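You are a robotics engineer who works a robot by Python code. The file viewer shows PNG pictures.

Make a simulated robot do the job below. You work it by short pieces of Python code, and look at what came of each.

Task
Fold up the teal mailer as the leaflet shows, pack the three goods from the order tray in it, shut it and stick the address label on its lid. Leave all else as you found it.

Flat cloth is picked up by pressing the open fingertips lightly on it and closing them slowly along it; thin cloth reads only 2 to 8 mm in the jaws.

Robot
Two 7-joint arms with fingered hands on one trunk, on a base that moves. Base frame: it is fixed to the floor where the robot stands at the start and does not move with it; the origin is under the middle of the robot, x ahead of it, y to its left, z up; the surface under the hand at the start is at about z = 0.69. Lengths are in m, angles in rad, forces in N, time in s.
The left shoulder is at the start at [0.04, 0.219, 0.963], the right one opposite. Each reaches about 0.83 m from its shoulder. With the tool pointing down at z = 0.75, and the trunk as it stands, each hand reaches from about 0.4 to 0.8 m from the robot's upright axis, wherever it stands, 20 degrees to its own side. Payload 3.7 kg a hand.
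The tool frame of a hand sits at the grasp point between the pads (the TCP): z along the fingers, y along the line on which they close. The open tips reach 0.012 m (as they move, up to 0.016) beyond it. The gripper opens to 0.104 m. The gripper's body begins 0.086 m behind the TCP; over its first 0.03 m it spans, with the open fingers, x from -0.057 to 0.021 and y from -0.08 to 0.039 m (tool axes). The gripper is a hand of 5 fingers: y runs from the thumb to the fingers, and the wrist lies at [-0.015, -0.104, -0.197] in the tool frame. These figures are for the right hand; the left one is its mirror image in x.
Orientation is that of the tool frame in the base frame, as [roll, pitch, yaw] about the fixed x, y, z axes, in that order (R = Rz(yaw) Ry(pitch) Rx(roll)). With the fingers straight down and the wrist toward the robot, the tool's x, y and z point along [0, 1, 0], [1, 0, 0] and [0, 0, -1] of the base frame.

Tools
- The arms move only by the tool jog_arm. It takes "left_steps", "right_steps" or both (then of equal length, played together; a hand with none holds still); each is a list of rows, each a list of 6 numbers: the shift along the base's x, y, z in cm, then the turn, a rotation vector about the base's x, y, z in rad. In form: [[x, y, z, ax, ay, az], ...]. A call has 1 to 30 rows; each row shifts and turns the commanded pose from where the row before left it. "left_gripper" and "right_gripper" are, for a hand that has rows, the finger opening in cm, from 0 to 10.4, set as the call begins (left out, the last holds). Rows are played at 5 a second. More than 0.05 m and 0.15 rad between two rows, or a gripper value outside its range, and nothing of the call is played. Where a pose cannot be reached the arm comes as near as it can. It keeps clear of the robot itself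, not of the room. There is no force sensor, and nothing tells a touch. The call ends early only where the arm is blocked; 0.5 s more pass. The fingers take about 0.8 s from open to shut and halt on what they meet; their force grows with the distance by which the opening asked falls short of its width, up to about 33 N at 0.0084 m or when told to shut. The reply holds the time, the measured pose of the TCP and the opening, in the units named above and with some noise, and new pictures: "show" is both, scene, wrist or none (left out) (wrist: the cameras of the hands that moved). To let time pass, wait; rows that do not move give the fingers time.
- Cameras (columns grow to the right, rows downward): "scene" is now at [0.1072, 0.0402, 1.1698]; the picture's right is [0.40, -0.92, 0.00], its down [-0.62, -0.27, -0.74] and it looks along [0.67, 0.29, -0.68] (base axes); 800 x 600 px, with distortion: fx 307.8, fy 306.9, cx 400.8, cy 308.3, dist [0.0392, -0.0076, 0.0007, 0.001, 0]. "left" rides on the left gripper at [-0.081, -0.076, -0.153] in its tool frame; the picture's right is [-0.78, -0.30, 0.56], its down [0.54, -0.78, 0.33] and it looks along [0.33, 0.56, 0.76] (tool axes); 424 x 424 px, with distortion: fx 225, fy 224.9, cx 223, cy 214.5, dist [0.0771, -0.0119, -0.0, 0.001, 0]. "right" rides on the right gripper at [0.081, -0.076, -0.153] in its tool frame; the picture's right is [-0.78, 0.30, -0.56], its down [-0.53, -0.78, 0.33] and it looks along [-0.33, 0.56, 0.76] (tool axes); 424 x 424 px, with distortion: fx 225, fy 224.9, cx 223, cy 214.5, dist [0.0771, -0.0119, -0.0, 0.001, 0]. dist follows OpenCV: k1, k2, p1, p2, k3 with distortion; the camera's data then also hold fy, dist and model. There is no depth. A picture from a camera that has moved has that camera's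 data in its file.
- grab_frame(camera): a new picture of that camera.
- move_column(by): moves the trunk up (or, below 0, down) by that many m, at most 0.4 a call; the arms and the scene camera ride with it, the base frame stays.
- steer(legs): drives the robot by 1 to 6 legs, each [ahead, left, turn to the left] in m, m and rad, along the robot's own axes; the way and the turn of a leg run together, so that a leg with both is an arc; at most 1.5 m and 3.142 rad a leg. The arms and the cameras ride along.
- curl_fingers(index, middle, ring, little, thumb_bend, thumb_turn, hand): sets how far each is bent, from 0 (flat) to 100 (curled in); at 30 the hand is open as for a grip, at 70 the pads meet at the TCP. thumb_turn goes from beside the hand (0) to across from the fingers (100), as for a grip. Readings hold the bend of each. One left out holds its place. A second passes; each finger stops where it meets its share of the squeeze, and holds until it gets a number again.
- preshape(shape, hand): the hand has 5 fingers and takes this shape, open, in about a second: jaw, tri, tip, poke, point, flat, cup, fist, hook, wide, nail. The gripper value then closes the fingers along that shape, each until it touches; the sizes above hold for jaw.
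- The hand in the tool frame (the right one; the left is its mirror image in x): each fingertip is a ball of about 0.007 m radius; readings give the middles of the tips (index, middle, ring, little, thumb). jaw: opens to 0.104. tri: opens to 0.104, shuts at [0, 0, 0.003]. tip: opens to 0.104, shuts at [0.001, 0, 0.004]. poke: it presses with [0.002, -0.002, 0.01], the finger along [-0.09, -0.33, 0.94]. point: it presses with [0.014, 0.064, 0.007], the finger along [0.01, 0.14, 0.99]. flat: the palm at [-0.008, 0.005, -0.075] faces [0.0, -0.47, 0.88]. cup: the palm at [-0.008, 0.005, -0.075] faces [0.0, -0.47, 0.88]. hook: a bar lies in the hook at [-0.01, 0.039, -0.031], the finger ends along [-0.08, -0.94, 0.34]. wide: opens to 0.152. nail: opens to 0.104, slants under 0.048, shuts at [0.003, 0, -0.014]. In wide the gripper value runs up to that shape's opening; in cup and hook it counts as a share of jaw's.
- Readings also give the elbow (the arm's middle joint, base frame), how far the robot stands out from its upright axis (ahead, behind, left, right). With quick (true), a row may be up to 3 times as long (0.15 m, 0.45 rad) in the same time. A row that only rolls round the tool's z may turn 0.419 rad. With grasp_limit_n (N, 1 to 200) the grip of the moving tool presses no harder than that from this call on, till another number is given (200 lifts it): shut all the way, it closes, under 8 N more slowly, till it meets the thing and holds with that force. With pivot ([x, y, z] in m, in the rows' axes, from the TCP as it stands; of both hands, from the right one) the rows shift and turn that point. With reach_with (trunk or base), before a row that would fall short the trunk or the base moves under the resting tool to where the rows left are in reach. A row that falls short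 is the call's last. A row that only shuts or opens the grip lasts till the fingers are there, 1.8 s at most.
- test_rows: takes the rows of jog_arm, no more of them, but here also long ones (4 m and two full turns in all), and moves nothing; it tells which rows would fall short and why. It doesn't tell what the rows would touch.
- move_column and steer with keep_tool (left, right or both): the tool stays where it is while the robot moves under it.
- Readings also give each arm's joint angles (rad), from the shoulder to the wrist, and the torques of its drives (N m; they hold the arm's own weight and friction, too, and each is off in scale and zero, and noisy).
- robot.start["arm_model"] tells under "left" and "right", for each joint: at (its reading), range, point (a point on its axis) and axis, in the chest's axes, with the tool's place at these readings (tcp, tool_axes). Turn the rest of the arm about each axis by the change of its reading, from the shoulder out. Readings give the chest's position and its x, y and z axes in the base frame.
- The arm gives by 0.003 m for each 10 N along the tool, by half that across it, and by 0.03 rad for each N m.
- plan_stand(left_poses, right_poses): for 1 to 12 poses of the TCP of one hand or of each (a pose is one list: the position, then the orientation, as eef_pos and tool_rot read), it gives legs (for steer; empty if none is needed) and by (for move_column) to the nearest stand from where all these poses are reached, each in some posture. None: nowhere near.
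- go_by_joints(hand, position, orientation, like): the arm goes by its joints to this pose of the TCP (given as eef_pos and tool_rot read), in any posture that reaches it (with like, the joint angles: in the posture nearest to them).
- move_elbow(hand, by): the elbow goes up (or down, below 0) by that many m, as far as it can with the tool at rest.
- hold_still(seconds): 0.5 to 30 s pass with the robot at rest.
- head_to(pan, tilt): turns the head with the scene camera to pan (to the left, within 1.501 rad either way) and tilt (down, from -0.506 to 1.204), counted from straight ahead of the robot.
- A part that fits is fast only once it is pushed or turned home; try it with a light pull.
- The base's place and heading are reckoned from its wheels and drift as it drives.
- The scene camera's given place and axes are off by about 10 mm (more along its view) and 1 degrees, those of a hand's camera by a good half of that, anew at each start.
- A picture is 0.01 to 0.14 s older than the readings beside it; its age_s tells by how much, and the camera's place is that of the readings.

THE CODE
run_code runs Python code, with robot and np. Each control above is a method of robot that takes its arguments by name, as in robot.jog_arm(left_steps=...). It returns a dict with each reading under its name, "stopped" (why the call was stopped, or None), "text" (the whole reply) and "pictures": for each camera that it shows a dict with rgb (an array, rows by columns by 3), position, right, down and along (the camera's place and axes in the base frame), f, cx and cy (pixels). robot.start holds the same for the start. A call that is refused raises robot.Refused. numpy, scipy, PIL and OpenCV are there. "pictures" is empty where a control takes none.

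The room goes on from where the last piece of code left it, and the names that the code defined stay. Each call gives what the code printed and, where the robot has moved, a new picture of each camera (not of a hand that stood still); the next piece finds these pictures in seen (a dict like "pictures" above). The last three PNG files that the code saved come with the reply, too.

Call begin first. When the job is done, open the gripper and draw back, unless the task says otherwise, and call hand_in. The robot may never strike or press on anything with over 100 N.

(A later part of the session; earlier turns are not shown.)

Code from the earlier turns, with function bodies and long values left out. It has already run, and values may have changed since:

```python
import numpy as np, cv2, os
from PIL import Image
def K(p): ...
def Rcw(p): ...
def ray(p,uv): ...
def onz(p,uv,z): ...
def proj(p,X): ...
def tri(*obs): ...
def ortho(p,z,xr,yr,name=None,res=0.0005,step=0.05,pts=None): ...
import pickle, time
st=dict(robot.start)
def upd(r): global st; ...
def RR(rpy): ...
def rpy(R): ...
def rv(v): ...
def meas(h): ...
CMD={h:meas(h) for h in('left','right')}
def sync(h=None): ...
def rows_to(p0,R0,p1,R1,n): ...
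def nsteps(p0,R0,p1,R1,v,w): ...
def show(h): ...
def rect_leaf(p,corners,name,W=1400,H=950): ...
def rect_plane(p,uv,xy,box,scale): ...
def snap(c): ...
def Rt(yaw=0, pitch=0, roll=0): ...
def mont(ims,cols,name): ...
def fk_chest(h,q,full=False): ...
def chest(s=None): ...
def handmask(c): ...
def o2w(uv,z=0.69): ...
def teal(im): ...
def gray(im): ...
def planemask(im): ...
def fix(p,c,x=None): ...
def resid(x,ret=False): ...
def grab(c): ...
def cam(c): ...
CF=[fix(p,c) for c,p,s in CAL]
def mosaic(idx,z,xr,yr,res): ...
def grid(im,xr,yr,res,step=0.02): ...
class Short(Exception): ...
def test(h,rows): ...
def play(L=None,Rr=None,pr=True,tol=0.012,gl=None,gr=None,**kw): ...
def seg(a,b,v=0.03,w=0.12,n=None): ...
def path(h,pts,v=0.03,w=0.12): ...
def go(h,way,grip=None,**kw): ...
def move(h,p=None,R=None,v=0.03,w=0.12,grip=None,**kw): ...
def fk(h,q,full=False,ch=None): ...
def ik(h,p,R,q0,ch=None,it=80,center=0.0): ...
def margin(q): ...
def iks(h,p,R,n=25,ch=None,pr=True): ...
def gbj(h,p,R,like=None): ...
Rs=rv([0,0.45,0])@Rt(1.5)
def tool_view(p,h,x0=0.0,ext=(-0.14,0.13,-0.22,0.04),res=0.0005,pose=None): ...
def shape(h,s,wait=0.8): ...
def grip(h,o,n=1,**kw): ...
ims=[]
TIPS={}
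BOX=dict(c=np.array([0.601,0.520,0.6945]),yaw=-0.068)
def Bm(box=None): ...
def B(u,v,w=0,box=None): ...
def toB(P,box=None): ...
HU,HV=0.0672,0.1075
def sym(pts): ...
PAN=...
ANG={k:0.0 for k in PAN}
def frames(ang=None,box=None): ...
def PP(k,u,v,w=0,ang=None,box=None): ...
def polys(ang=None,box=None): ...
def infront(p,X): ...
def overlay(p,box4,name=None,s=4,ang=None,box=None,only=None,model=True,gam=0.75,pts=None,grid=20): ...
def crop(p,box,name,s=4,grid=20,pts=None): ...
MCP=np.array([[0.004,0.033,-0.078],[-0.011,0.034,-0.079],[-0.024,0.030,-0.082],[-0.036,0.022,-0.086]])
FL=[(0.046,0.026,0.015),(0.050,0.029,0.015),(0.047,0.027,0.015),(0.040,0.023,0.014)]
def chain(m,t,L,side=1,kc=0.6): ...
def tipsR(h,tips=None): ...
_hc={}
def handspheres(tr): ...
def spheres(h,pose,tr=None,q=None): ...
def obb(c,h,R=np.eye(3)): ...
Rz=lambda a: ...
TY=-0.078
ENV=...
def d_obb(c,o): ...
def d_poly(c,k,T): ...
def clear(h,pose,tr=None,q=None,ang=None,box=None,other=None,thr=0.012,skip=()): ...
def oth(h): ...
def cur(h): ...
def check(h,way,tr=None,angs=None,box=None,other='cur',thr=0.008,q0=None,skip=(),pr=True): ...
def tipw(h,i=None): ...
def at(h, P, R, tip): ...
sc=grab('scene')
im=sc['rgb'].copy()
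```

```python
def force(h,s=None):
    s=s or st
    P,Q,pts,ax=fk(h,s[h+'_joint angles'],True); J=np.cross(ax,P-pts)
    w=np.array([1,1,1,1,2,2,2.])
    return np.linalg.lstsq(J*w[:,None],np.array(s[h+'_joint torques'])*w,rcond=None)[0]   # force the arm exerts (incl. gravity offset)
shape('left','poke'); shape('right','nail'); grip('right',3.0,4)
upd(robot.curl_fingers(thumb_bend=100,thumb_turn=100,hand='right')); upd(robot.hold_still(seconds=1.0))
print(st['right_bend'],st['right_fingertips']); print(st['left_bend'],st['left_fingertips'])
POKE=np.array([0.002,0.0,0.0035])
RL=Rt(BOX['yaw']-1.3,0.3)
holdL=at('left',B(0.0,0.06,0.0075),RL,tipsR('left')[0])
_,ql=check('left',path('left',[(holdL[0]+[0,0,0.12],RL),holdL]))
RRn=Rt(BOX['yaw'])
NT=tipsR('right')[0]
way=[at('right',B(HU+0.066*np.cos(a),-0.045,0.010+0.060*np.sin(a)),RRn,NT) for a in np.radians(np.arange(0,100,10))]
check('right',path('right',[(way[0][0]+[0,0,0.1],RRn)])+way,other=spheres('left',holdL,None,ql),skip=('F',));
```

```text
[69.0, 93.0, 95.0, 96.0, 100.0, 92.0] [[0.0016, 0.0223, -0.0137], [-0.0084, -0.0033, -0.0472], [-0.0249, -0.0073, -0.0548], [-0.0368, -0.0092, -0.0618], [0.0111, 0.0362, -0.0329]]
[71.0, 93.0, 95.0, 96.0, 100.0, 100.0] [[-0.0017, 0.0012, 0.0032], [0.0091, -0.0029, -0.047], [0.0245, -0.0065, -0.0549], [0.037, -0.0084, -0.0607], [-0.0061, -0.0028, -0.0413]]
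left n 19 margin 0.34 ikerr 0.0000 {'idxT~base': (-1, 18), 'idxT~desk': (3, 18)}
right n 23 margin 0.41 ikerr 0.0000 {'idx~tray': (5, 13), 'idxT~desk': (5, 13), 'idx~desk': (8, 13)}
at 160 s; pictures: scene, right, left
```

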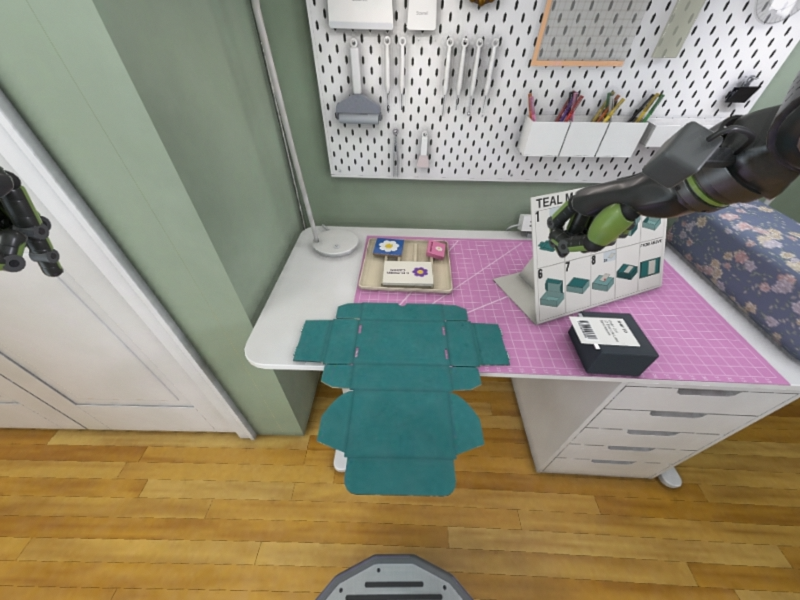

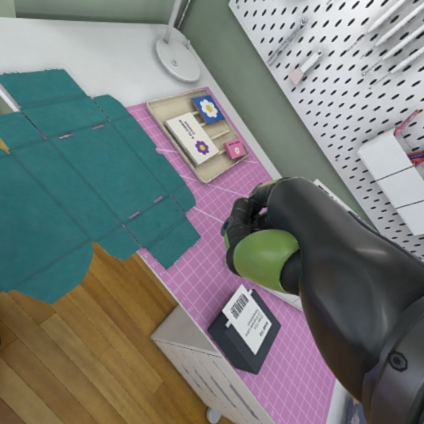

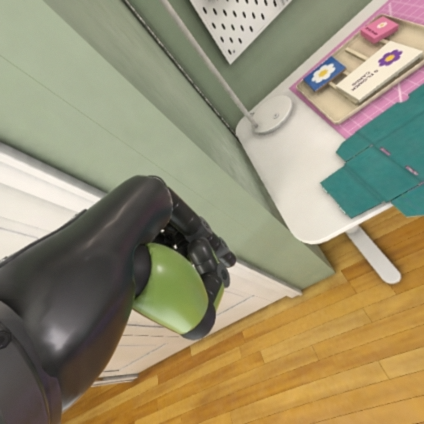

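```python
move('left',holdL[0]+[0,0,0.12],RL); move('left',holdL[0]+[0,0,0.012],RL,v=0.02)
def probe(h,d,n,step=0.001,fmax=4.0,fi=0,pr=True):
    d=np.array(d,float); d/=np.linalg.norm(d); F=[]
    for k in range(n):
        move(h,CMD[h][0]+d*step,pr=False); f=force(h); F.append(f)
        base=np.mean(F[1:3],0) if len(F)>=3 else F[-1]
        df=f-base
        if pr: print(k,'cmd',np.round(toB(CMD[h][0])*1000,1),'err',np.round((meas(h)[0]-CMD[h][0])*1000,1),'tip',np.round(toB(tipw(h,fi))*1000,1),st[h+'_fingertips'][fi],'dF',np.round(df,1))
        if k>=3 and df@d>fmax: break
    return df
probe('left',[0,0,-1],16)
```

```text
left t 163.1 pos [0.6035 0.5797 0.8241] err mm [-2.8 -2.6 -0.6] rot err [ 0.004 -0.    -0.009] open 0.0 q [1.094, 0.443, -0.935, 1.192, 1.7, -1.093, -0.88]
left t 165.4 pos [0.6061 0.5813 0.7205] err mm [-0.2 -1.   3.8] rot err [ 0.002  0.001 -0.007] open 0.0 q [0.948, 0.361, -0.922, 0.993, 1.709, -1.007, -1.14]
0 cmd [ 1.1 62.5 21.2] err [ 0.3 -1.5  3. ] tip [ 0.4 58.6 21.5] [-0.0017, 0.0012, 0.0032] dF [0. 0. 0.]
1 cmd [ 1.1 62.5 20.2] err [ 0.3 -1.4  3.7] tip [ 0.3 58.7 21.2] [-0.0017, 0.0012, 0.0032] dF [0. 0. 0.]
2 cmd [ 1.1 62.5 19.2] err [-0.1  0.9  3. ] tip [-0.2 60.9 19.5] [-0.0017, 0.0012, 0.0032] dF [ 0.3 -0.5  0.4]
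3 cmd [ 1.1 62.5 18.2] err [ 0.1 -0.5  3.8] tip [ 0.1 59.6 19.3] [-0.0017, 0.0012, 0.0032] dF [ 1.  -1.5 -1. ]
4 cmd [ 1.1 62.5 17.2] err [-0.2  0.1  2.5] tip [-0.3 60.1 17. ] [-0.0017, 0.0012, 0.0032] dF [ 1.1 -1.2 -1.1]
5 cmd [ 1.1 62.5 16.2] err [-0.5 -0.9  3.1] tip [-0.5 59.1 16.6] [-0.0017, 0.0012, 0.0032] dF [ 1.1 -0.5 -1.2]
6 cmd [ 1.1 62.5 15.2] err [-0.9 -0.2  2.4] tip [-0.9 59.8 14.9] [-0.0017, 0.0012, 0.0032] dF [ 1.  -0.3 -0.5]
7 cmd [ 1.1 62.5 14.2] err [-0.9 -0.2  3.4] tip [-0.9 59.8 14.9] [-0.0017, 0.0012, 0.0032] dF [-0.6  0.6  0.5]
8 cmd [ 1.1 62.5 13.2] err [-0.8  0.5  1.6] tip [-0.9 60.5 12.1] [-0.0017, 0.0012, 0.0032] dF [ 0.9 -0.7 -0.2]
9 cmd [ 1.1 62.5 12.2] err [-0.4 -2.   2.5] tip [-0.3 58.  12. ] [-0.0017, 0.0012, 0.0032] dF [ 0.5 -1.4 -1.3]
10 cmd [ 1.1 62.5 11.2] err [-2.7 -1.5  2.1] tip [-2.6 58.4 10.6] [-0.0017, 0.0012, 0.0032] dF [ 1.  -1.1 -1.4]
11 cmd [ 1.1 62.5 10.2] err [-0.5 -0.8  1.3] tip [-0.5 59.2  8.8] [-0.0017, 0.0012, 0.0032] dF [ 0.5 -1.  -0.5]
12 cmd [ 1.1 62.5  9.2] err [-1.7  0.2  2.5] tip [-1.8 60.1  9. ] [-0.0017, 0.0012, 0.0032] dF [ 0.1 -0.1  0.2]
13 cmd [ 1.1 62.5  8.2] err [-1.4  0.   2.5] tip [-1.4 60.   8. ] [-0.0017, 0.0012, 0.0032] dF [ 0.9 -0.8 -1.1]
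14 cmd [ 1.1 62.5  7.2] err [-1.4  0.   3.4] tip [-1.4 60.   7.9] [-0.0017, 0.0012, 0.0032] dF [ 0.5 -0.5 -2.4]
15 cmd [ 1.1 62.5  6.2] err [-1.4  0.2  4.3] tip [-1.5 60.2  7.8] [-0.0017, 0.0012, 0.0032] dF [ 1.  -1.  -5.2]
at 173 s; pictures: scene, left
```

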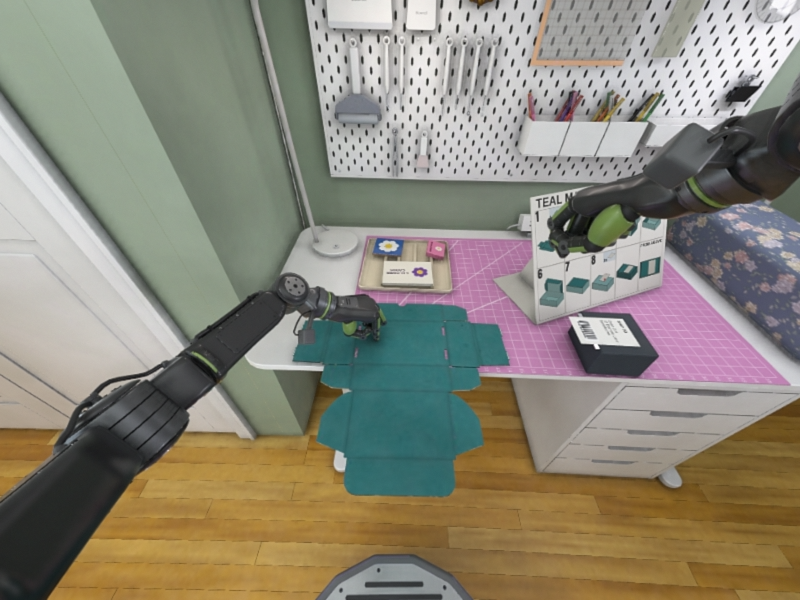

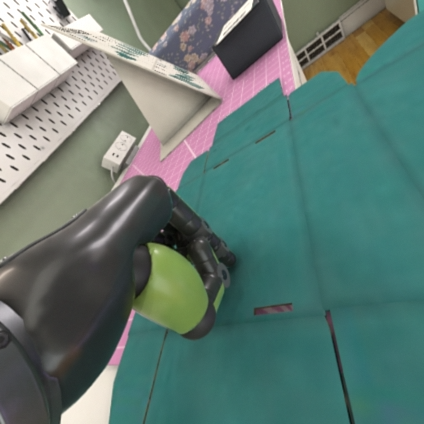

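```python
BOX['c']=np.array([0.601,0.520,0.695])
move('left',CMD['left'][0]+[0,0,-0.001])
a=at('right',B(0.1295+0.012,-0.045,0.025),RRn,NT)
go('right',path('right',[(a[0]+[-0.05,-0.05,0.14],RRn),(a[0]+[0,0,0.05],RRn)]))
move('right',a[0],v=0.015)
move('right',a[0]+[0,0,-0.008],v=0.015)
probe('right',[0,0,-1],16,fmax=2.5)
pl=grab('left'); overlay(pl,(120,100,300,260),'a.png',6,model=False)
```

```text
left t 173.5 pos [0.6049 0.5824 0.7049] err mm [-1.4  0.1  5.2] rot err [-0.002 -0.002 -0.007] open 0.0 q [0.929, 0.34, -0.909, 0.944, 1.716, -1.004, -1.196]
right t 177.2 pos [0.7147 0.4629 0.7581] err mm [-2.1 -2.5  1.8] rot err [ 0.     0.004 -0.001] open 0.0099 q [1.271, 0.079, -1.255, 0.705, 0.744, -1.014, 0.737]
right t 178.5 pos [0.7163 0.466  0.7057] err mm [-0.5  0.6 -0.6] rot err [ 0.     0.004 -0.001] open 0.0099 q [1.21, -0.002, -1.253, 0.525, 0.719, -0.876, 0.698]
right t 179.2 pos [0.716  0.4657 0.6984] err mm [-0.8  0.3  0.1] rot err [ 0.     0.004 -0.001] open 0.0099 q [1.203, -0.014, -1.25, 0.492, 0.719, -0.853, 0.686]
0 cmd [119.2 -46.6   2.3] err [-0.7  0.2  0.4] tip [140.9 -44.9  16.4] [0.0016, 0.0223, -0.0137] dF [0. 0. 0.]
1 cmd [119.2 -46.6   1.3] err [-0.8  0.1  1.2] tip [140.8 -45.   16.1] [0.0016, 0.0223, -0.0137] dF [0. 0. 0.]
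2 cmd [119.2 -46.6   0.3] err [0.5 0.7 0.7] tip [142.  -44.3  14.7] [0.0016, 0.0223, -0.0137] dF [-0.8  0.  -0.1]
3 cmd [119.2 -46.6  -0.7] err [0.4 0.6 1. ] tip [141.9 -44.4  14. ] [0.0016, 0.0223, -0.0137] dF [ 0.2  0.1 -1. ]
4 cmd [119.2 -46.6  -1.7] err [0.  1.1 0. ] tip [141.5 -44.   11.9] [0.0016, 0.0223, -0.0137] dF [-0.2  0.   1.1]
5 cmd [119.2 -46.6  -2.7] err [-1.3  0.1  0.6] tip [140.3 -45.1  11.6] [0.0016, 0.0223, -0.0137] dF [-0.1  0.3 -0.1]
6 cmd [119.2 -46.6  -3.7] err [ 0.6 -0.2  1. ] tip [142.2 -45.2  10.9] [0.0016, 0.0223, -0.0137] dF [-0.7  0.5  1.5]
7 cmd [119.2 -46.6  -4.7] err [-0.6 -0.4  0.4] tip [141.  -45.5   9.3] [0.0016, 0.0223, -0.0137] dF [ 0.9  0.  -1.3]
8 cmd [119.2 -46.6  -5.7] err [ 0.2 -0.4 -0.5] tip [141.8 -45.5   7.4] [0.0016, 0.0223, -0.0137] dF [-0.4  0.3 -0.4]
9 cmd [119.2 -46.6  -6.7] err [0.5 0.7 1. ] tip [142.  -44.3   8. ] [0.0016, 0.0223, -0.0137] dF [-0.5  0.3  0.3]
10 cmd [119.2 -46.6  -7.7] err [0.  0.5 1.7] tip [141.6 -44.6   7.6] [0.0016, 0.0223, -0.0137] dF [ 0.2  0.1 -0.9]
11 cmd [119.2 -46.6  -8.7] err [-0.5 -0.3  1. ] tip [141.1 -45.4   6. ] [0.0016, 0.0223, -0.0137] dF [-0.7  0.4  0.4]
12 cmd [119.2 -46.6  -9.7] err [-0.4 -1.2  0.9] tip [141.2 -46.2   4.9] [0.0016, 0.0223, -0.0137] dF [ 0.3  0.1 -2.3]
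13 cmd [119.2 -46.6 -10.7] err [-0.3 -1.2  1.7] tip [141.3 -46.2   4.7] [0.0016, 0.0223, -0.0137] dF [ 0.  -0.4 -2.4]
14 cmd [119.2 -46.6 -11.7] err [-0.8 -0.1  2.6] tip [140.8 -45.2   4.6] [0.0016, 0.0223, -0.0137] dF [-3.   0.3 -2.3]
15 cmd [119.2 -46.6 -12.7] err [1.  0.5 3.2] tip [143.  -44.6   4.9] [0.0015, 0.0228, -0.0144] dF [-1.3  0.6 -4.2]
at 190 s; pictures: scene, right, a.png
```

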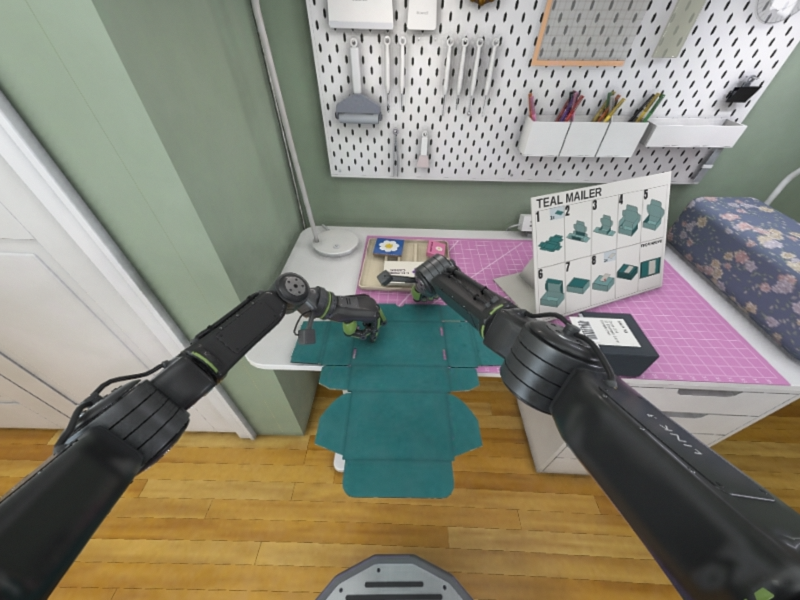

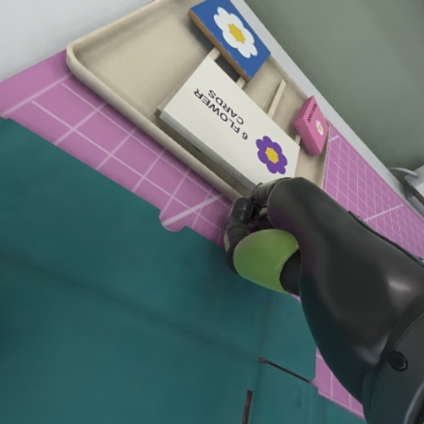

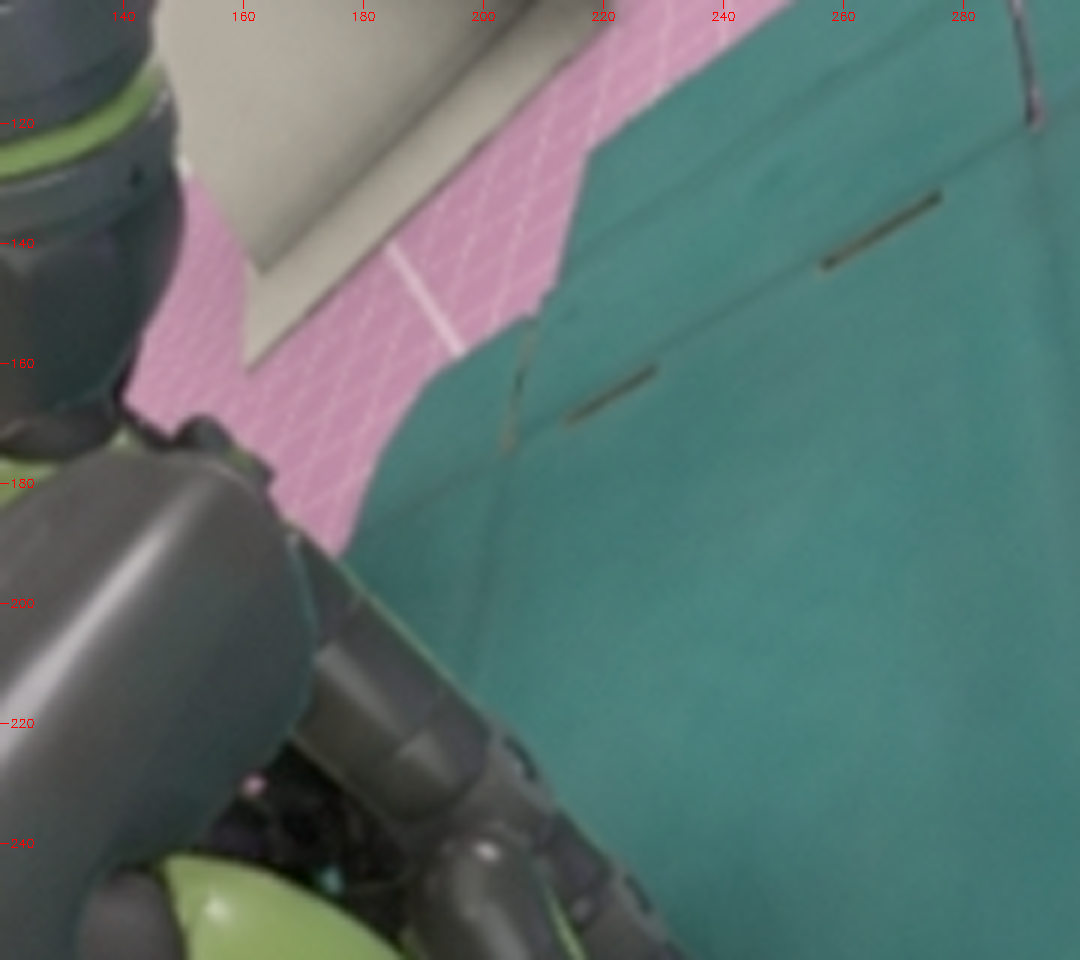

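```python
show('left'); print(st['chest position'],st['robot x, y, heading'],st['left_fingertips'][0],force('left'))
move('right',CMD['right'][0]+[0,0,0.002])
overlay(cam('scene'),(285,285,520,505),'a.png',5); overlay(cam('right'),(0,80,340,424),'b.png',3);
```

```text
left t 190.1 pos [0.6058 0.5814 0.706 ] err mm [-0.5 -0.9  6.3] rot err [-0.001 -0.    -0.007] open 0.0 q [0.929, 0.34, -0.909, 0.948, 1.714, -1.002, -1.19]
[0.0169, 0.5652, 1.0653] [0.0148, 0.5675, -0.054] [-0.0034, -0.0079, -0.0008] [ 1.5112  5.8238 17.7256]
right t 190.7 pos [0.7183 0.4658 0.6865] err mm [1.5 0.4 2.2] rot err [ 0.001  0.002 -0.003] open 0.0098 q [1.194, -0.059, -1.239, 0.394, 0.723, -0.798, 0.651]
at 191 s; pictures: scene, a.png, b.png
```

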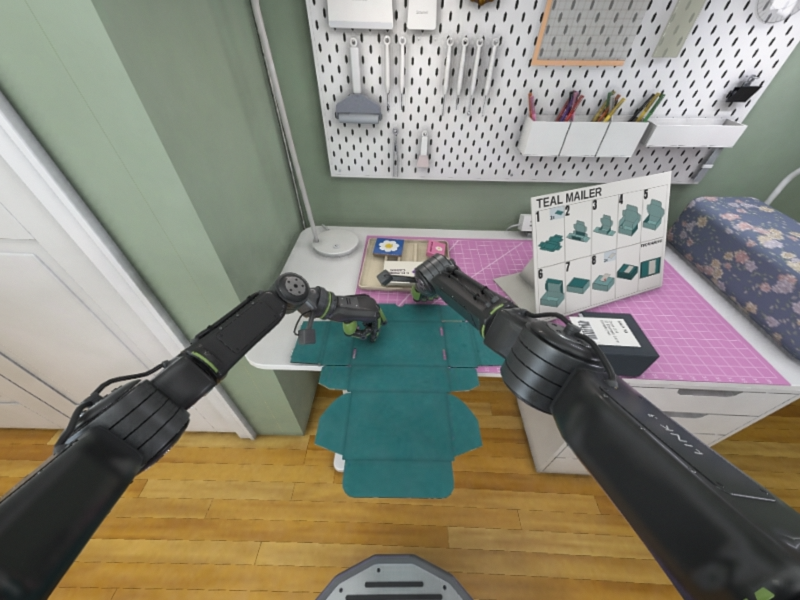

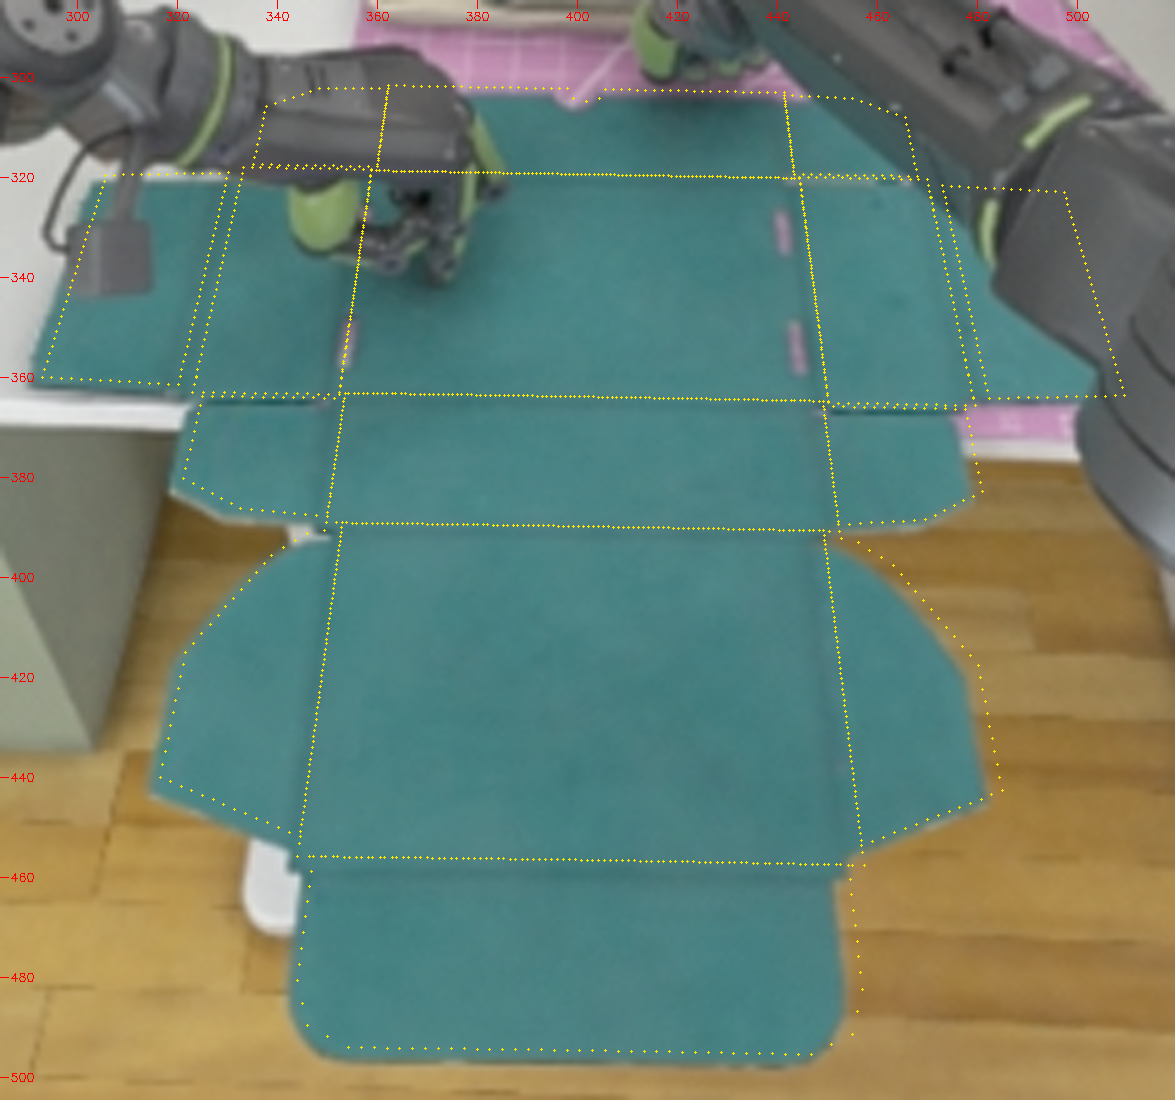

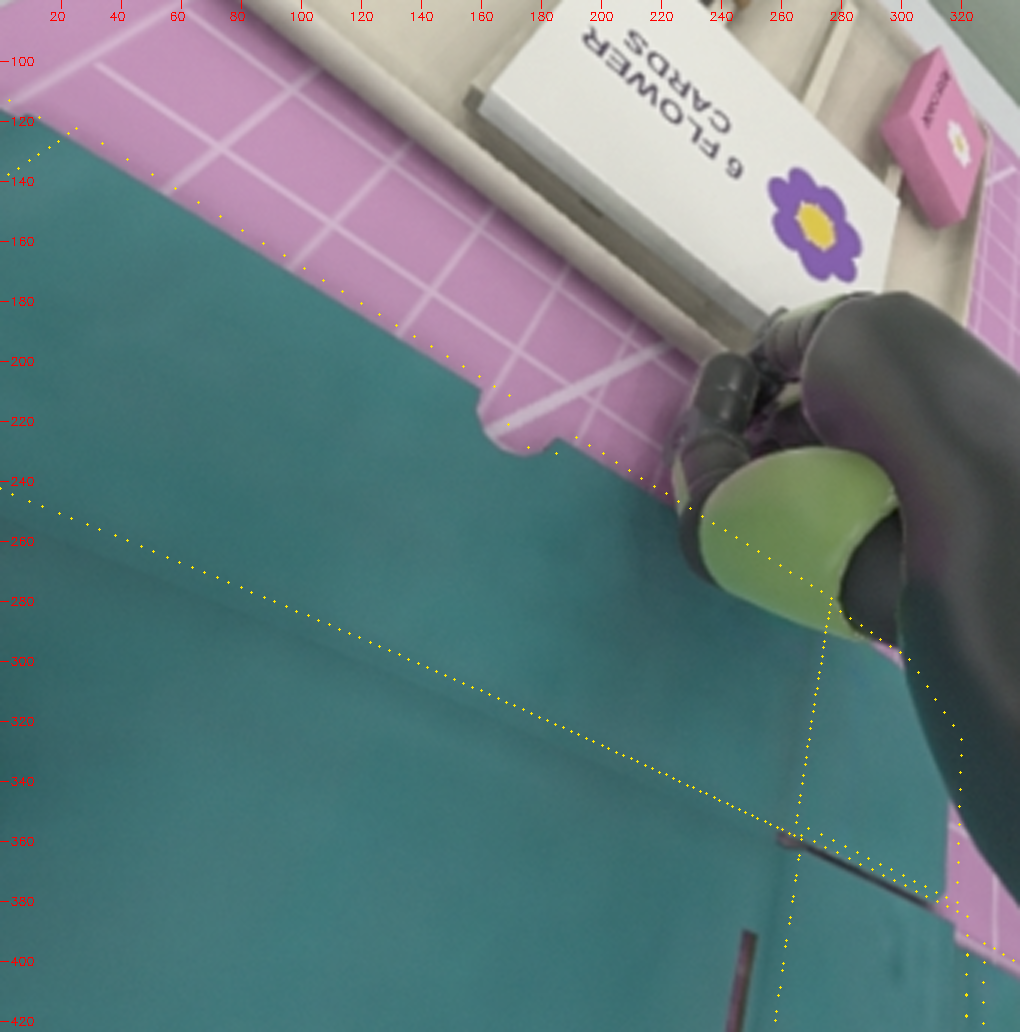

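```python
from scipy.optimize import minimize
def fproj(p,X,M=None):
    c=(X-p['position'])@(Rcw(p) if M is None else M).T; z=np.maximum(c[:,2],0.01); x=c[:,0]/z;y=c[:,1]/z
    r2=np.minimum(x*x+y*y,3.0); k1,k2,p1,p2,_=p['dist']; f=1+k1*r2+k2*r2*r2
    return np.c_[(x*f+2*p1*x*y+p2*(r2+2*x*x))*p['f']+p['cx'],(y*f+p1*(r2+2*y*y)+2*p2*x*y)*p['fy']+p['cy']],c[:,2]
DENSE={}
for k in PAN:
    P=np.array(PAN[k][3]); DENSE[k]=np.concatenate([np.linspace(a,b,max(2,int(np.linalg.norm(a-b)/0.03)+1),endpoint=False) for a,b in zip(P,np.roll(P,-1,0))]); DENSE[k]=np.c_[DENSE[k],np.zeros(len(DENSE[k]))]
def robotmask(p,c,infl=0.008):
    m=np.zeros(p['rgb'].shape[:2],np.uint8)
    for h in('left','right'):
        n,cs,r=cur(h)
        for nn,cc,rr in zip(n,cs,r):
            if h==c and nn in('cam','wrist','flange','fore','upper'): continue
            rr=rr+(0.025 if nn in('fore','upper','wrist','cam','flange') else infl); d=cc-p['position']; D=np.linalg.norm(d)
            if D<rr*1.2 or d@p['along']<0.35*D: continue
            e1=np.cross(d,[0.3,0.2,1]);e1/=np.linalg.norm(e1);e2=np.cross(d/D,e1);a=np.linspace(0,6.28,12)[:,None]
            uv,z=fproj(p,cc+rr*(np.cos(a)*e1+np.sin(a)*e2))
            if z.min()>0.012: cv2.fillPoly(m,[np.clip(uv,-3000,3000).astype(np.int32)],1)
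    if c!='scene':
        b=np.zeros_like(m); pl=np.array([(262,200),(285,170),(310,168),(424,245),(424,424),(355,424),(295,320),(280,260)])
        if c=='left': pl[:,0]=np.where(pl[:,0]>=424,0,443-pl[:,0])
        cv2.fillPoly(b,[pl.astype(np.int32)],1); 
        if c=='left': b[235:,:90]=1
        m|=cv2.dilate(b,np.ones((9,9),np.uint8))
    return m>0
def teal(im):
    f=cv2.GaussianBlur(im,(0,0),0.6).astype(np.float32); r,g,b=f[...,0],f[...,1],f[...,2]
    return (((np.minimum(g,b)-r)/(g+b+r+20)>0.055)&(b<1.25*g)&(g<1.3*b)).astype(np.float32)
def obs(c,p=None):
    p=p or grab(c); t=teal(p['rgb']); w=~(robotmask(p,c)&(t==0)); 
    return dict(p=p,t=t,w=w.astype(np.float32),M=Rcw(p),c=c)
def render(o,T):
    H,W_=o['t'].shape; m=np.zeros((H*2,W_*2),np.uint8)
    for k in PAN:
        X=DENSE[k]@T[k][0].T+T[k][1]; uv,z=fproj(o['p'],X,o['M']); ok=z>0.015
        if ok.sum()>=3: cv2.fillPoly(m,[np.clip((uv[ok]*2+0.5)*8,-60000,60000).astype(np.int32)],255,cv2.LINE_8,3)
    return cv2.resize(m,(W_,H),interpolation=cv2.INTER_AREA).astype(np.float32)/255
def fit(os_,keys=(),pose=True,apply=True,coarse=None):
    keys=list(keys)
    def un(x):
        box=dict(BOX); a=dict(ANG)
        if pose: box=dict(c=BOX['c']+[x[0]*0.002,x[1]*0.002,0],yaw=BOX['yaw']+x[2]*0.01)
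        for k,v in zip(keys,x[3 if pose else 0:]): a[k]=ANG[k]+v*3
        return a,box
    def cost(x):
        a,b=un(x); T=frames(a,b); return sum(float((np.abs(render(o,T)-o['t'])*o['w']).sum()) for o in os_)+0.5*float(x@x)*0.2
    x=np.zeros(len(keys)+(3 if pose else 0)); c0=best=cost(x)
    for step in (coarse or [])+[3,1.5,0.7,0.3]:
        for it in range(8):
            imp=False
            for i in range(len(x)):
                for s_ in(1,-1):
                    while True:
                        y=x.copy(); y[i]+=s_*step; c=cost(y)
                        if c<best-0.5: x,best,imp=y,c,True
                        else: break
            if not imp: break
    a,b=un(x); print('fit %.0f->%.0f'%(c0,best),'c',b['c'],'yaw %.3f'%b['yaw'],{k:round(a[k],1) for k in keys})
    if apply: BOX.update(b); ANG.update(a)
    return a,b
t0=time.time(); OB=[obs(c) for c in('scene','right','left')]
fit(OB[:1],apply=False); fit(OB[1:2],apply=False); fit(OB); print(time.time()-t0)
T=frames(); mont([np.dstack([render(o,T),o['t'],1-o['w']]).__mul__(255).astype(np.uint8) for o in OB],2,'a.png')
```

```text
fit 4214->3587 c [0.5988 0.526  0.695 ] yaw -0.061 {}
fit 7118->5519 c [0.595 0.466 0.695] yaw -0.083 {}
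fit 16392->13757 c [0.5988 0.5268 0.695 ] yaw -0.071 {}
6.591763257980347
at 191 s; pictures: a.png
```

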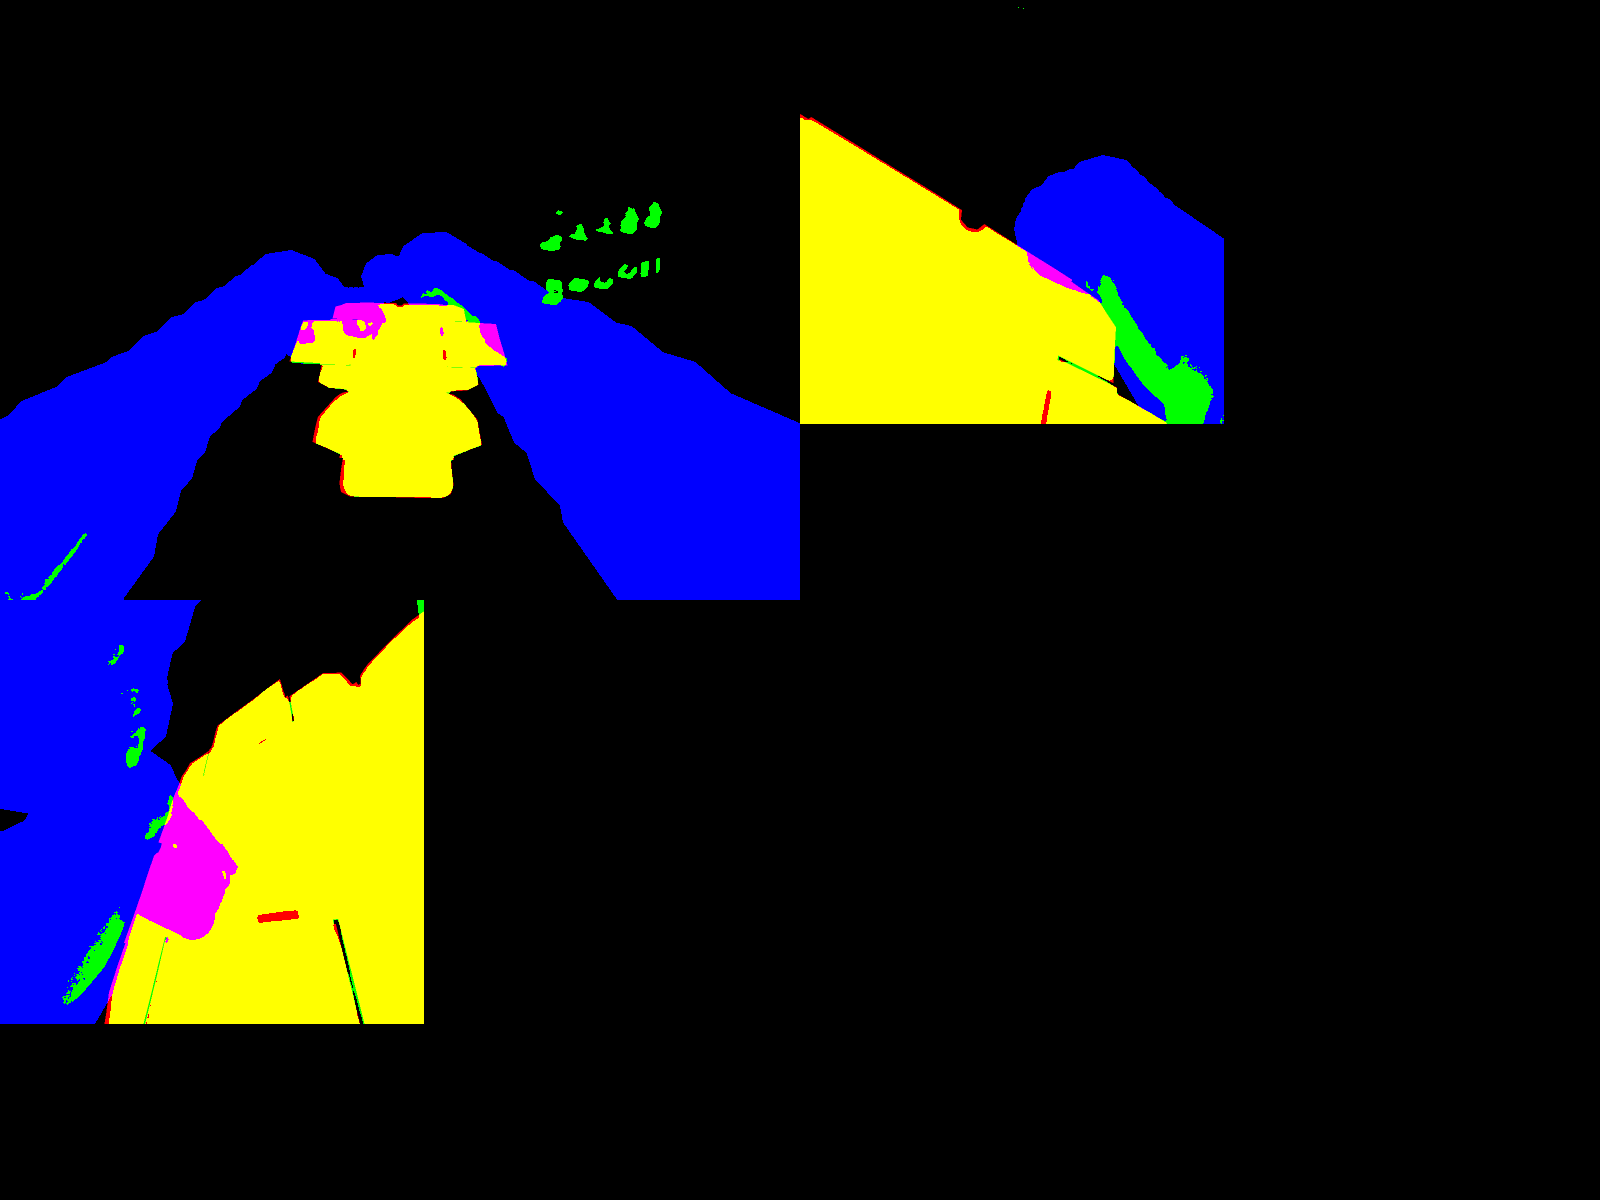

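```python
def obs(c,p=None):
    p=p or grab(c); t=teal(p['rgb']); f=cv2.GaussianBlur(p['rgb'],(0,0),0.8).astype(np.float32); r,g,b=f[...,0],f[...,1],f[...,2]
    strong=((np.minimum(g,b)-r)/(g+b+r+20)>0.11)&(g>72)&(t>0)
    strong=cv2.morphologyEx(strong.astype(np.uint8),cv2.MORPH_OPEN,np.ones((3,3),np.uint8))>0
    w=~(robotmask(p,c)&~strong)
    return dict(p=p,t=t,w=w.astype(np.float32),M=Rcw(p),c=c)
BOX['yaw']=-0.066
U=lambda: Bm()[1][:,0]; V=lambda: Bm()[1][:,1]; Zv=np.array([0,0,1.])
probe('right',-U(),16,fmax=3.5)
print(toB(tipw('left',0)))
```

```text
0 cmd [120.8 -53.5 -10.7] err [2.5 0.3 2.2] tip [146.8 -51.5   5.3] [0.0016, 0.0235, -0.0138] dF [0. 0. 0.]
1 cmd [119.8 -53.5 -10.7] err [-0.8 -1.   3.1] tip [142.6 -53.1   6.1] [0.0016, 0.0235, -0.0138] dF [0. 0. 0.]
2 cmd [118.8 -53.5 -10.7] err [-0.9 -0.3  1.6] tip [141.5 -52.3   4.6] [0.0016, 0.0235, -0.0138] dF [ 0.6  0.1 -0.5]
3 cmd [117.8 -53.5 -10.7] err [ 0.  -0.7  1.5] tip [141.4 -52.6   4.5] [0.0016, 0.0235, -0.0138] dF [-1.  -0.3  2.1]
4 cmd [116.8 -53.5 -10.7] err [-0.4 -0.9  2.8] tip [140.  -52.9   5.8] [0.0016, 0.0235, -0.0138] dF [-0.6 -0.5 -0.2]
5 cmd [115.8 -53.5 -10.7] err [-1.1  0.5  1.2] tip [138.2 -51.5   4.2] [0.0016, 0.0235, -0.0138] dF [-0.6 -0.4  0.2]
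6 cmd [114.8 -53.5 -10.7] err [-0.5  0.3  1. ] tip [137.8 -51.7   4. ] [0.0016, 0.0235, -0.0138] dF [-0.8 -0.3 -0.7]
7 cmd [113.8 -53.5 -10.7] err [-0.3  0.5  1.6] tip [137.  -51.6   4.6] [0.0016, 0.0235, -0.0138] dF [-0.8 -0.4 -1.7]
8 cmd [112.8 -53.5 -10.7] err [0.2 0.3 1.6] tip [136.5 -51.7   4.6] [0.0016, 0.0235, -0.0138] dF [-1.  -0.9 -1.9]
9 cmd [111.8 -53.5 -10.7] err [1.  0.1 1.1] tip [136.3 -51.8   4.1] [0.0016, 0.0235, -0.0138] dF [-0.9 -0.4 -2. ]
10 cmd [110.8 -53.5 -10.7] err [-1.6 -0.3  2.9] tip [133.3 -51.9   5.7] [0.0021, 0.024, -0.0136] dF [ 0.8 -0.1 -2.4]
11 cmd [109.8 -53.5 -10.7] err [-1.  -0.3  2.8] tip [132.8 -51.8   5.6] [0.0021, 0.024, -0.0136] dF [ 0.1 -0.  -3. ]
12 cmd [108.8 -53.5 -10.7] err [ 0.  -0.2  2.4] tip [132.8 -51.6   5.2] [0.0021, 0.024, -0.0136] dF [-0.4  0.2 -2.5]
13 cmd [107.8 -53.5 -10.7] err [ 0.5 -0.2  2.4] tip [133.1 -51.9   5.6] [0.0019, 0.0248, -0.014] dF [-2.6 -0.8 -1.3]
14 cmd [106.8 -53.5 -10.7] err [ 0.9 -0.5  1.8] tip [132.5 -52.1   5. ] [0.0019, 0.0248, -0.014] dF [-1.2 -0.5 -3. ]
15 cmd [105.8 -53.5 -10.7] err [ 0.6 -0.7  0.8] tip [132.8 -53.7   4.6] [0.0005, 0.0264, -0.0146] dF [-3.5 -0.2 -1.3]
[-0.0022  0.0631  0.0093]
at 200 s; pictures: scene, right
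```

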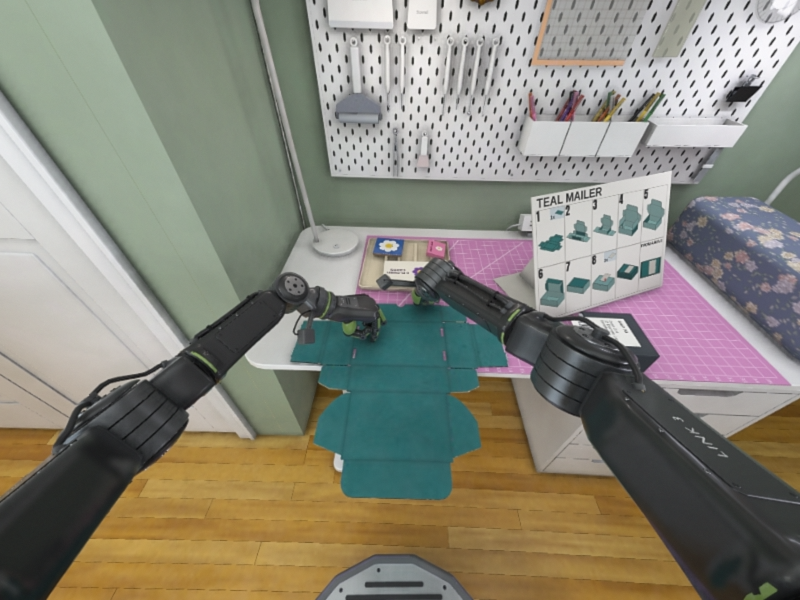

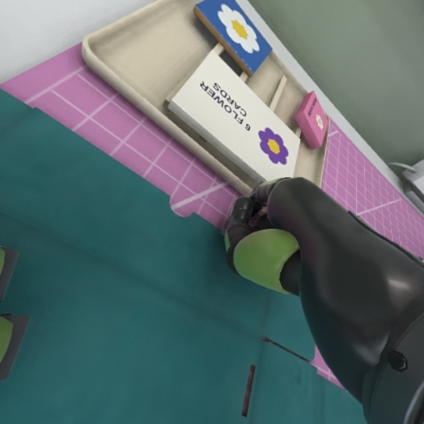

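```python
p0=CMD['right'][0].copy()
for dz in (0.003,0.006,0.009,0.012,0.016):
    du=0.062-np.sqrt(0.062**2-dz**2)
    move('right',p0+Zv*dz-U()*du,pr=False); print(dz,np.round(toB(tipw('right',0))*1000,1),st['right_fingertips'][0],np.round(force('right'),1))
OB=[obs(c) for c in('scene','right','left')]; fit(OB,['F'])
overlay(OB[1]['p'],(0,60,340,424),'a.png',3);overlay(OB[2]['p'],(120,60,424,424),'b.png',3);
```

```text
0.003 [131.3 -53.7   6.9] [0.0012, 0.0261, -0.013] [-14.   -3.9  33.3]
0.006 [130.8 -53.8   6.8] [0.0012, 0.0261, -0.013] [-14.1  -2.6  35.4]
0.009 [127.1 -51.1  12.6] [0.0021, 0.0239, -0.014] [-10.3  -3.5  33.2]
0.012 [127.8 -49.7  15.6] [0.0021, 0.0239, -0.014] [-10.4  -3.9  31.6]
0.016 [128.3 -52.3  20.7] [0.0021, 0.0239, -0.014] [-11.1  -4.3  33.1]
fit 7067->4700 c [0.5968 0.5268 0.695 ] yaw -0.095 {'F': np.float64(-4.5)}
at 203 s; pictures: scene, right, a.png, b.png
```

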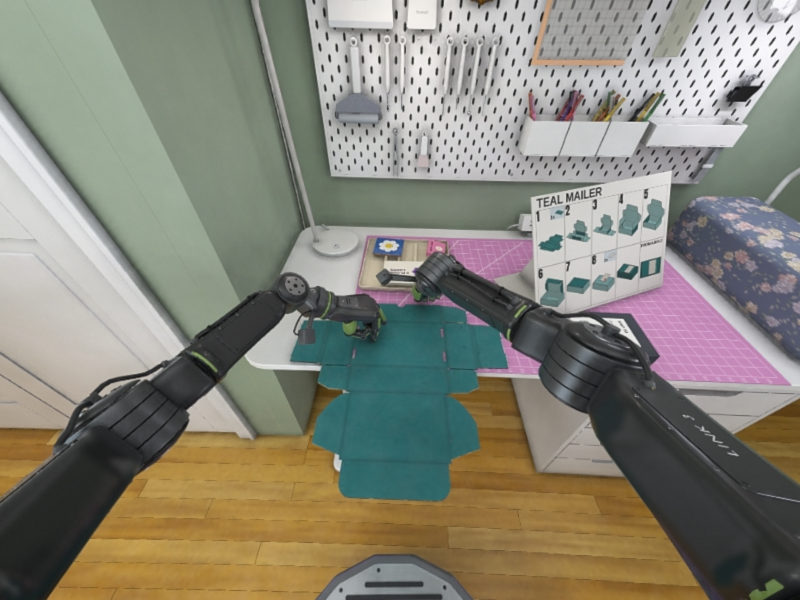

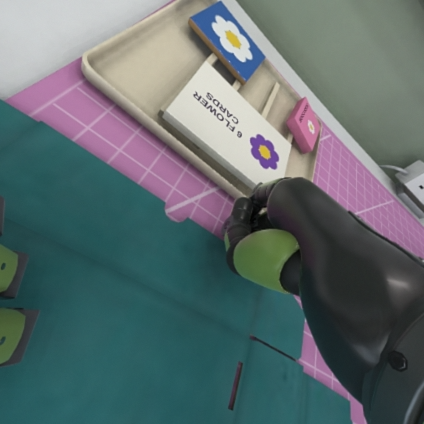

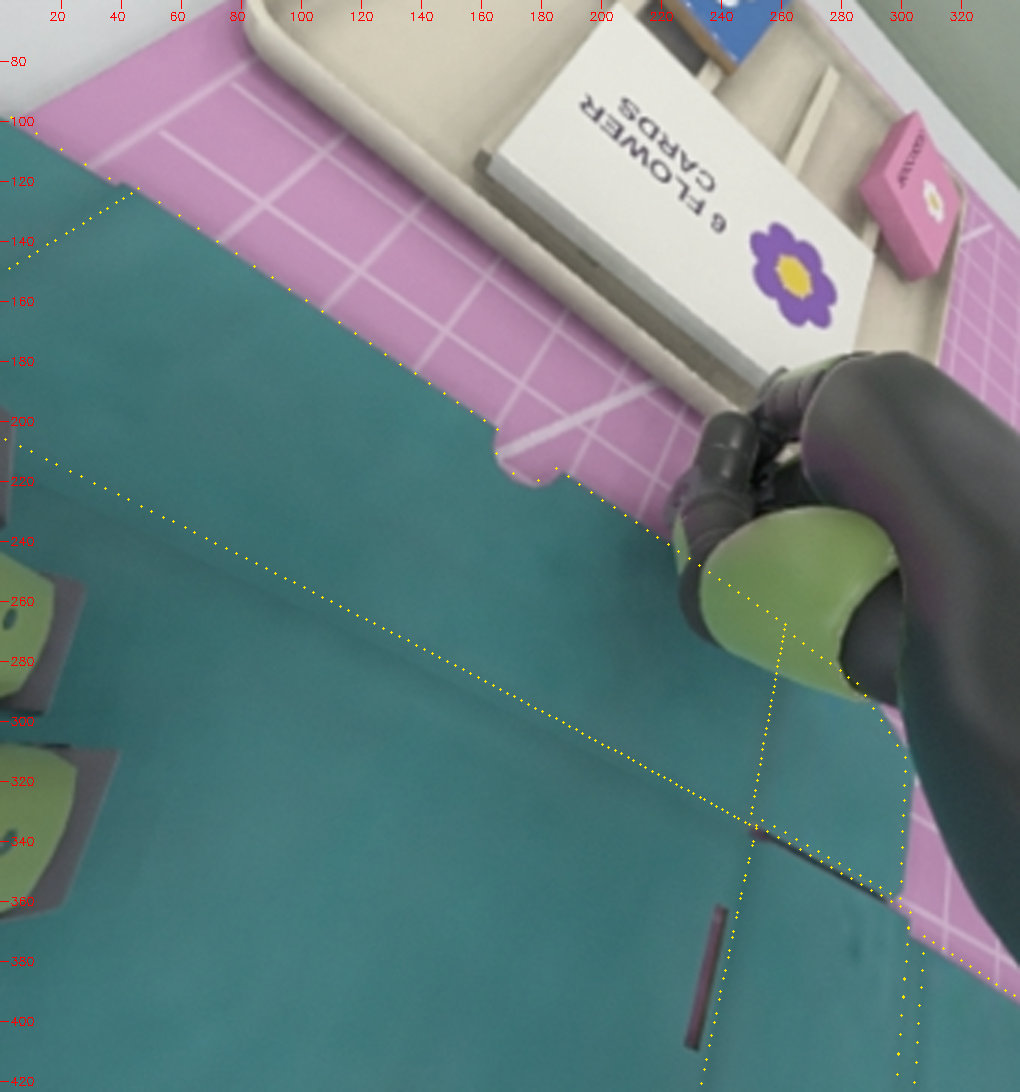

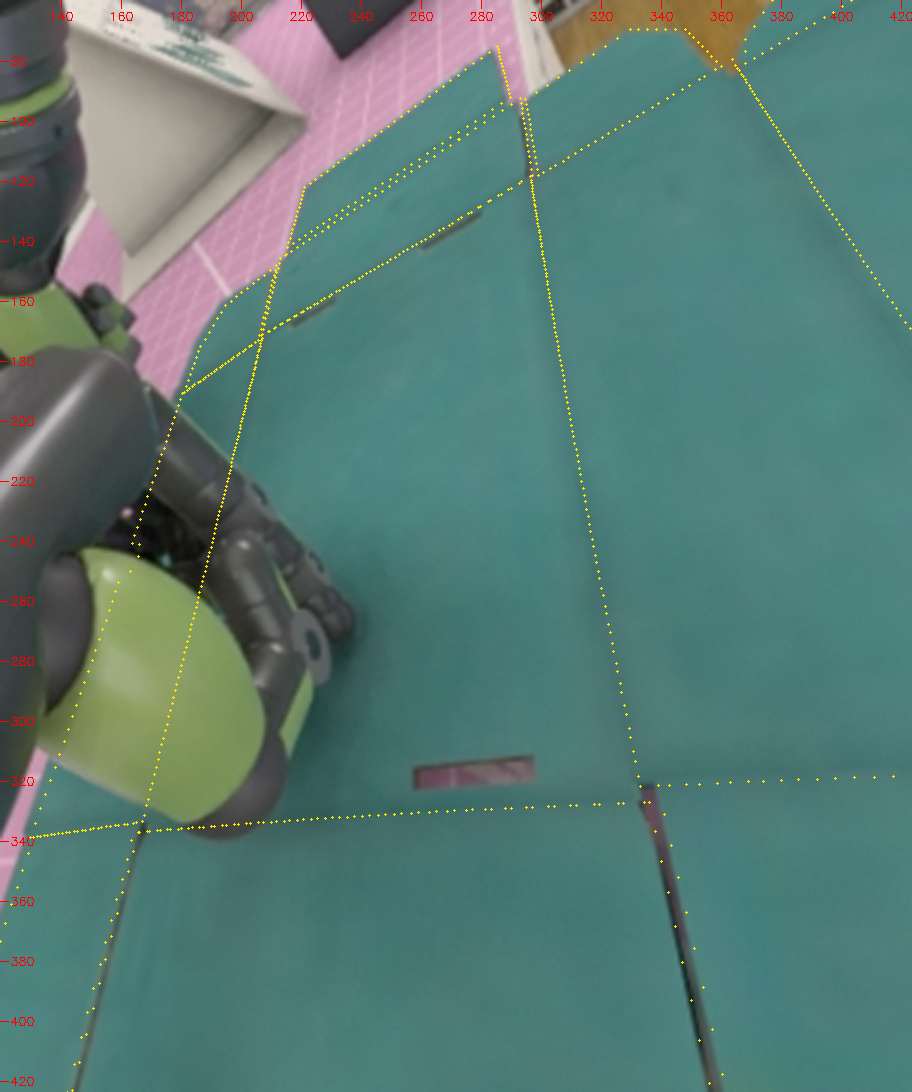

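```python
ANG['F']=0
def com(ang=None,box=None):
    T=frames(ang,box); tot=0;m=0
    for k in PAN:
        P=np.array(PAN[k][3]);Q=np.roll(P,-1,0);cr=P[:,0]*Q[:,1]-Q[:,0]*P[:,1];A=cr.sum()/2;c=((P+Q)*cr[:,None]).sum(0)/(6*A)
        tot+=abs(A); m=m+abs(A)*(T[k][0]@np.r_[c,0]+T[k][1])
    return m/tot
def edge_x(y): return 0.507+0.078*(y-0.35)
def commargin(ang=None,box=None): c=com(ang,box); return c[0]-edge_x(c[1])
print(toB(com()),commargin())
move('right',CMD['right'][0]+[-0.02,-0.01,0.08]); move('right',[0.50,0.26,0.90],Rt(0.5,0.2))
print(force('left'),st['left_fingertips'][0])
move('left',CMD['left'][0]+U()*0.013,v=0.003)
print(force('left'),st['left_fingertips'][0])
OB=[obs(c) for c in('scene','right')]; fit(OB); print(commargin())
```

```text
[-0.0673 -0.     -0.    ] 0.008502199437051328
right t 204.7 pos [0.679  0.4565 0.7798] err mm [ 0.3 -0.1 -0.5] rot err [ 0.     0.003 -0.004] open 0.0103 q [1.278, 0.253, -1.312, 1.066, 0.749, -1.152, 0.895]
right t 207.3 pos [0.5009 0.2594 0.9023] err mm [ 0.9 -0.6  2.3] rot err [ 0.001 -0.    -0.004] open 0.0103 q [1.206, 1.299, -1.11, 1.951, 1.443, -0.866, 0.103]
[ 1.2684  6.2153 17.5136] [-0.0042, -0.0077, -0.0008]
left t 208.7 pos [0.617  0.5802 0.7047] err mm [-2.3 -0.8  5. ] rot err [ 0.001  0.003 -0.008] open 0.0 q [0.962, 0.297, -0.899, 0.845, 1.726, -1.028, -1.243]
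[ 3.6251  5.2066 16.4523] [-0.0042, -0.0077, -0.0008]
fit 4108->3008 c [0.6012 0.5268 0.695 ] yaw -0.084 {}
0.01289354167871759
at 209 s; pictures: scene, right, left
```

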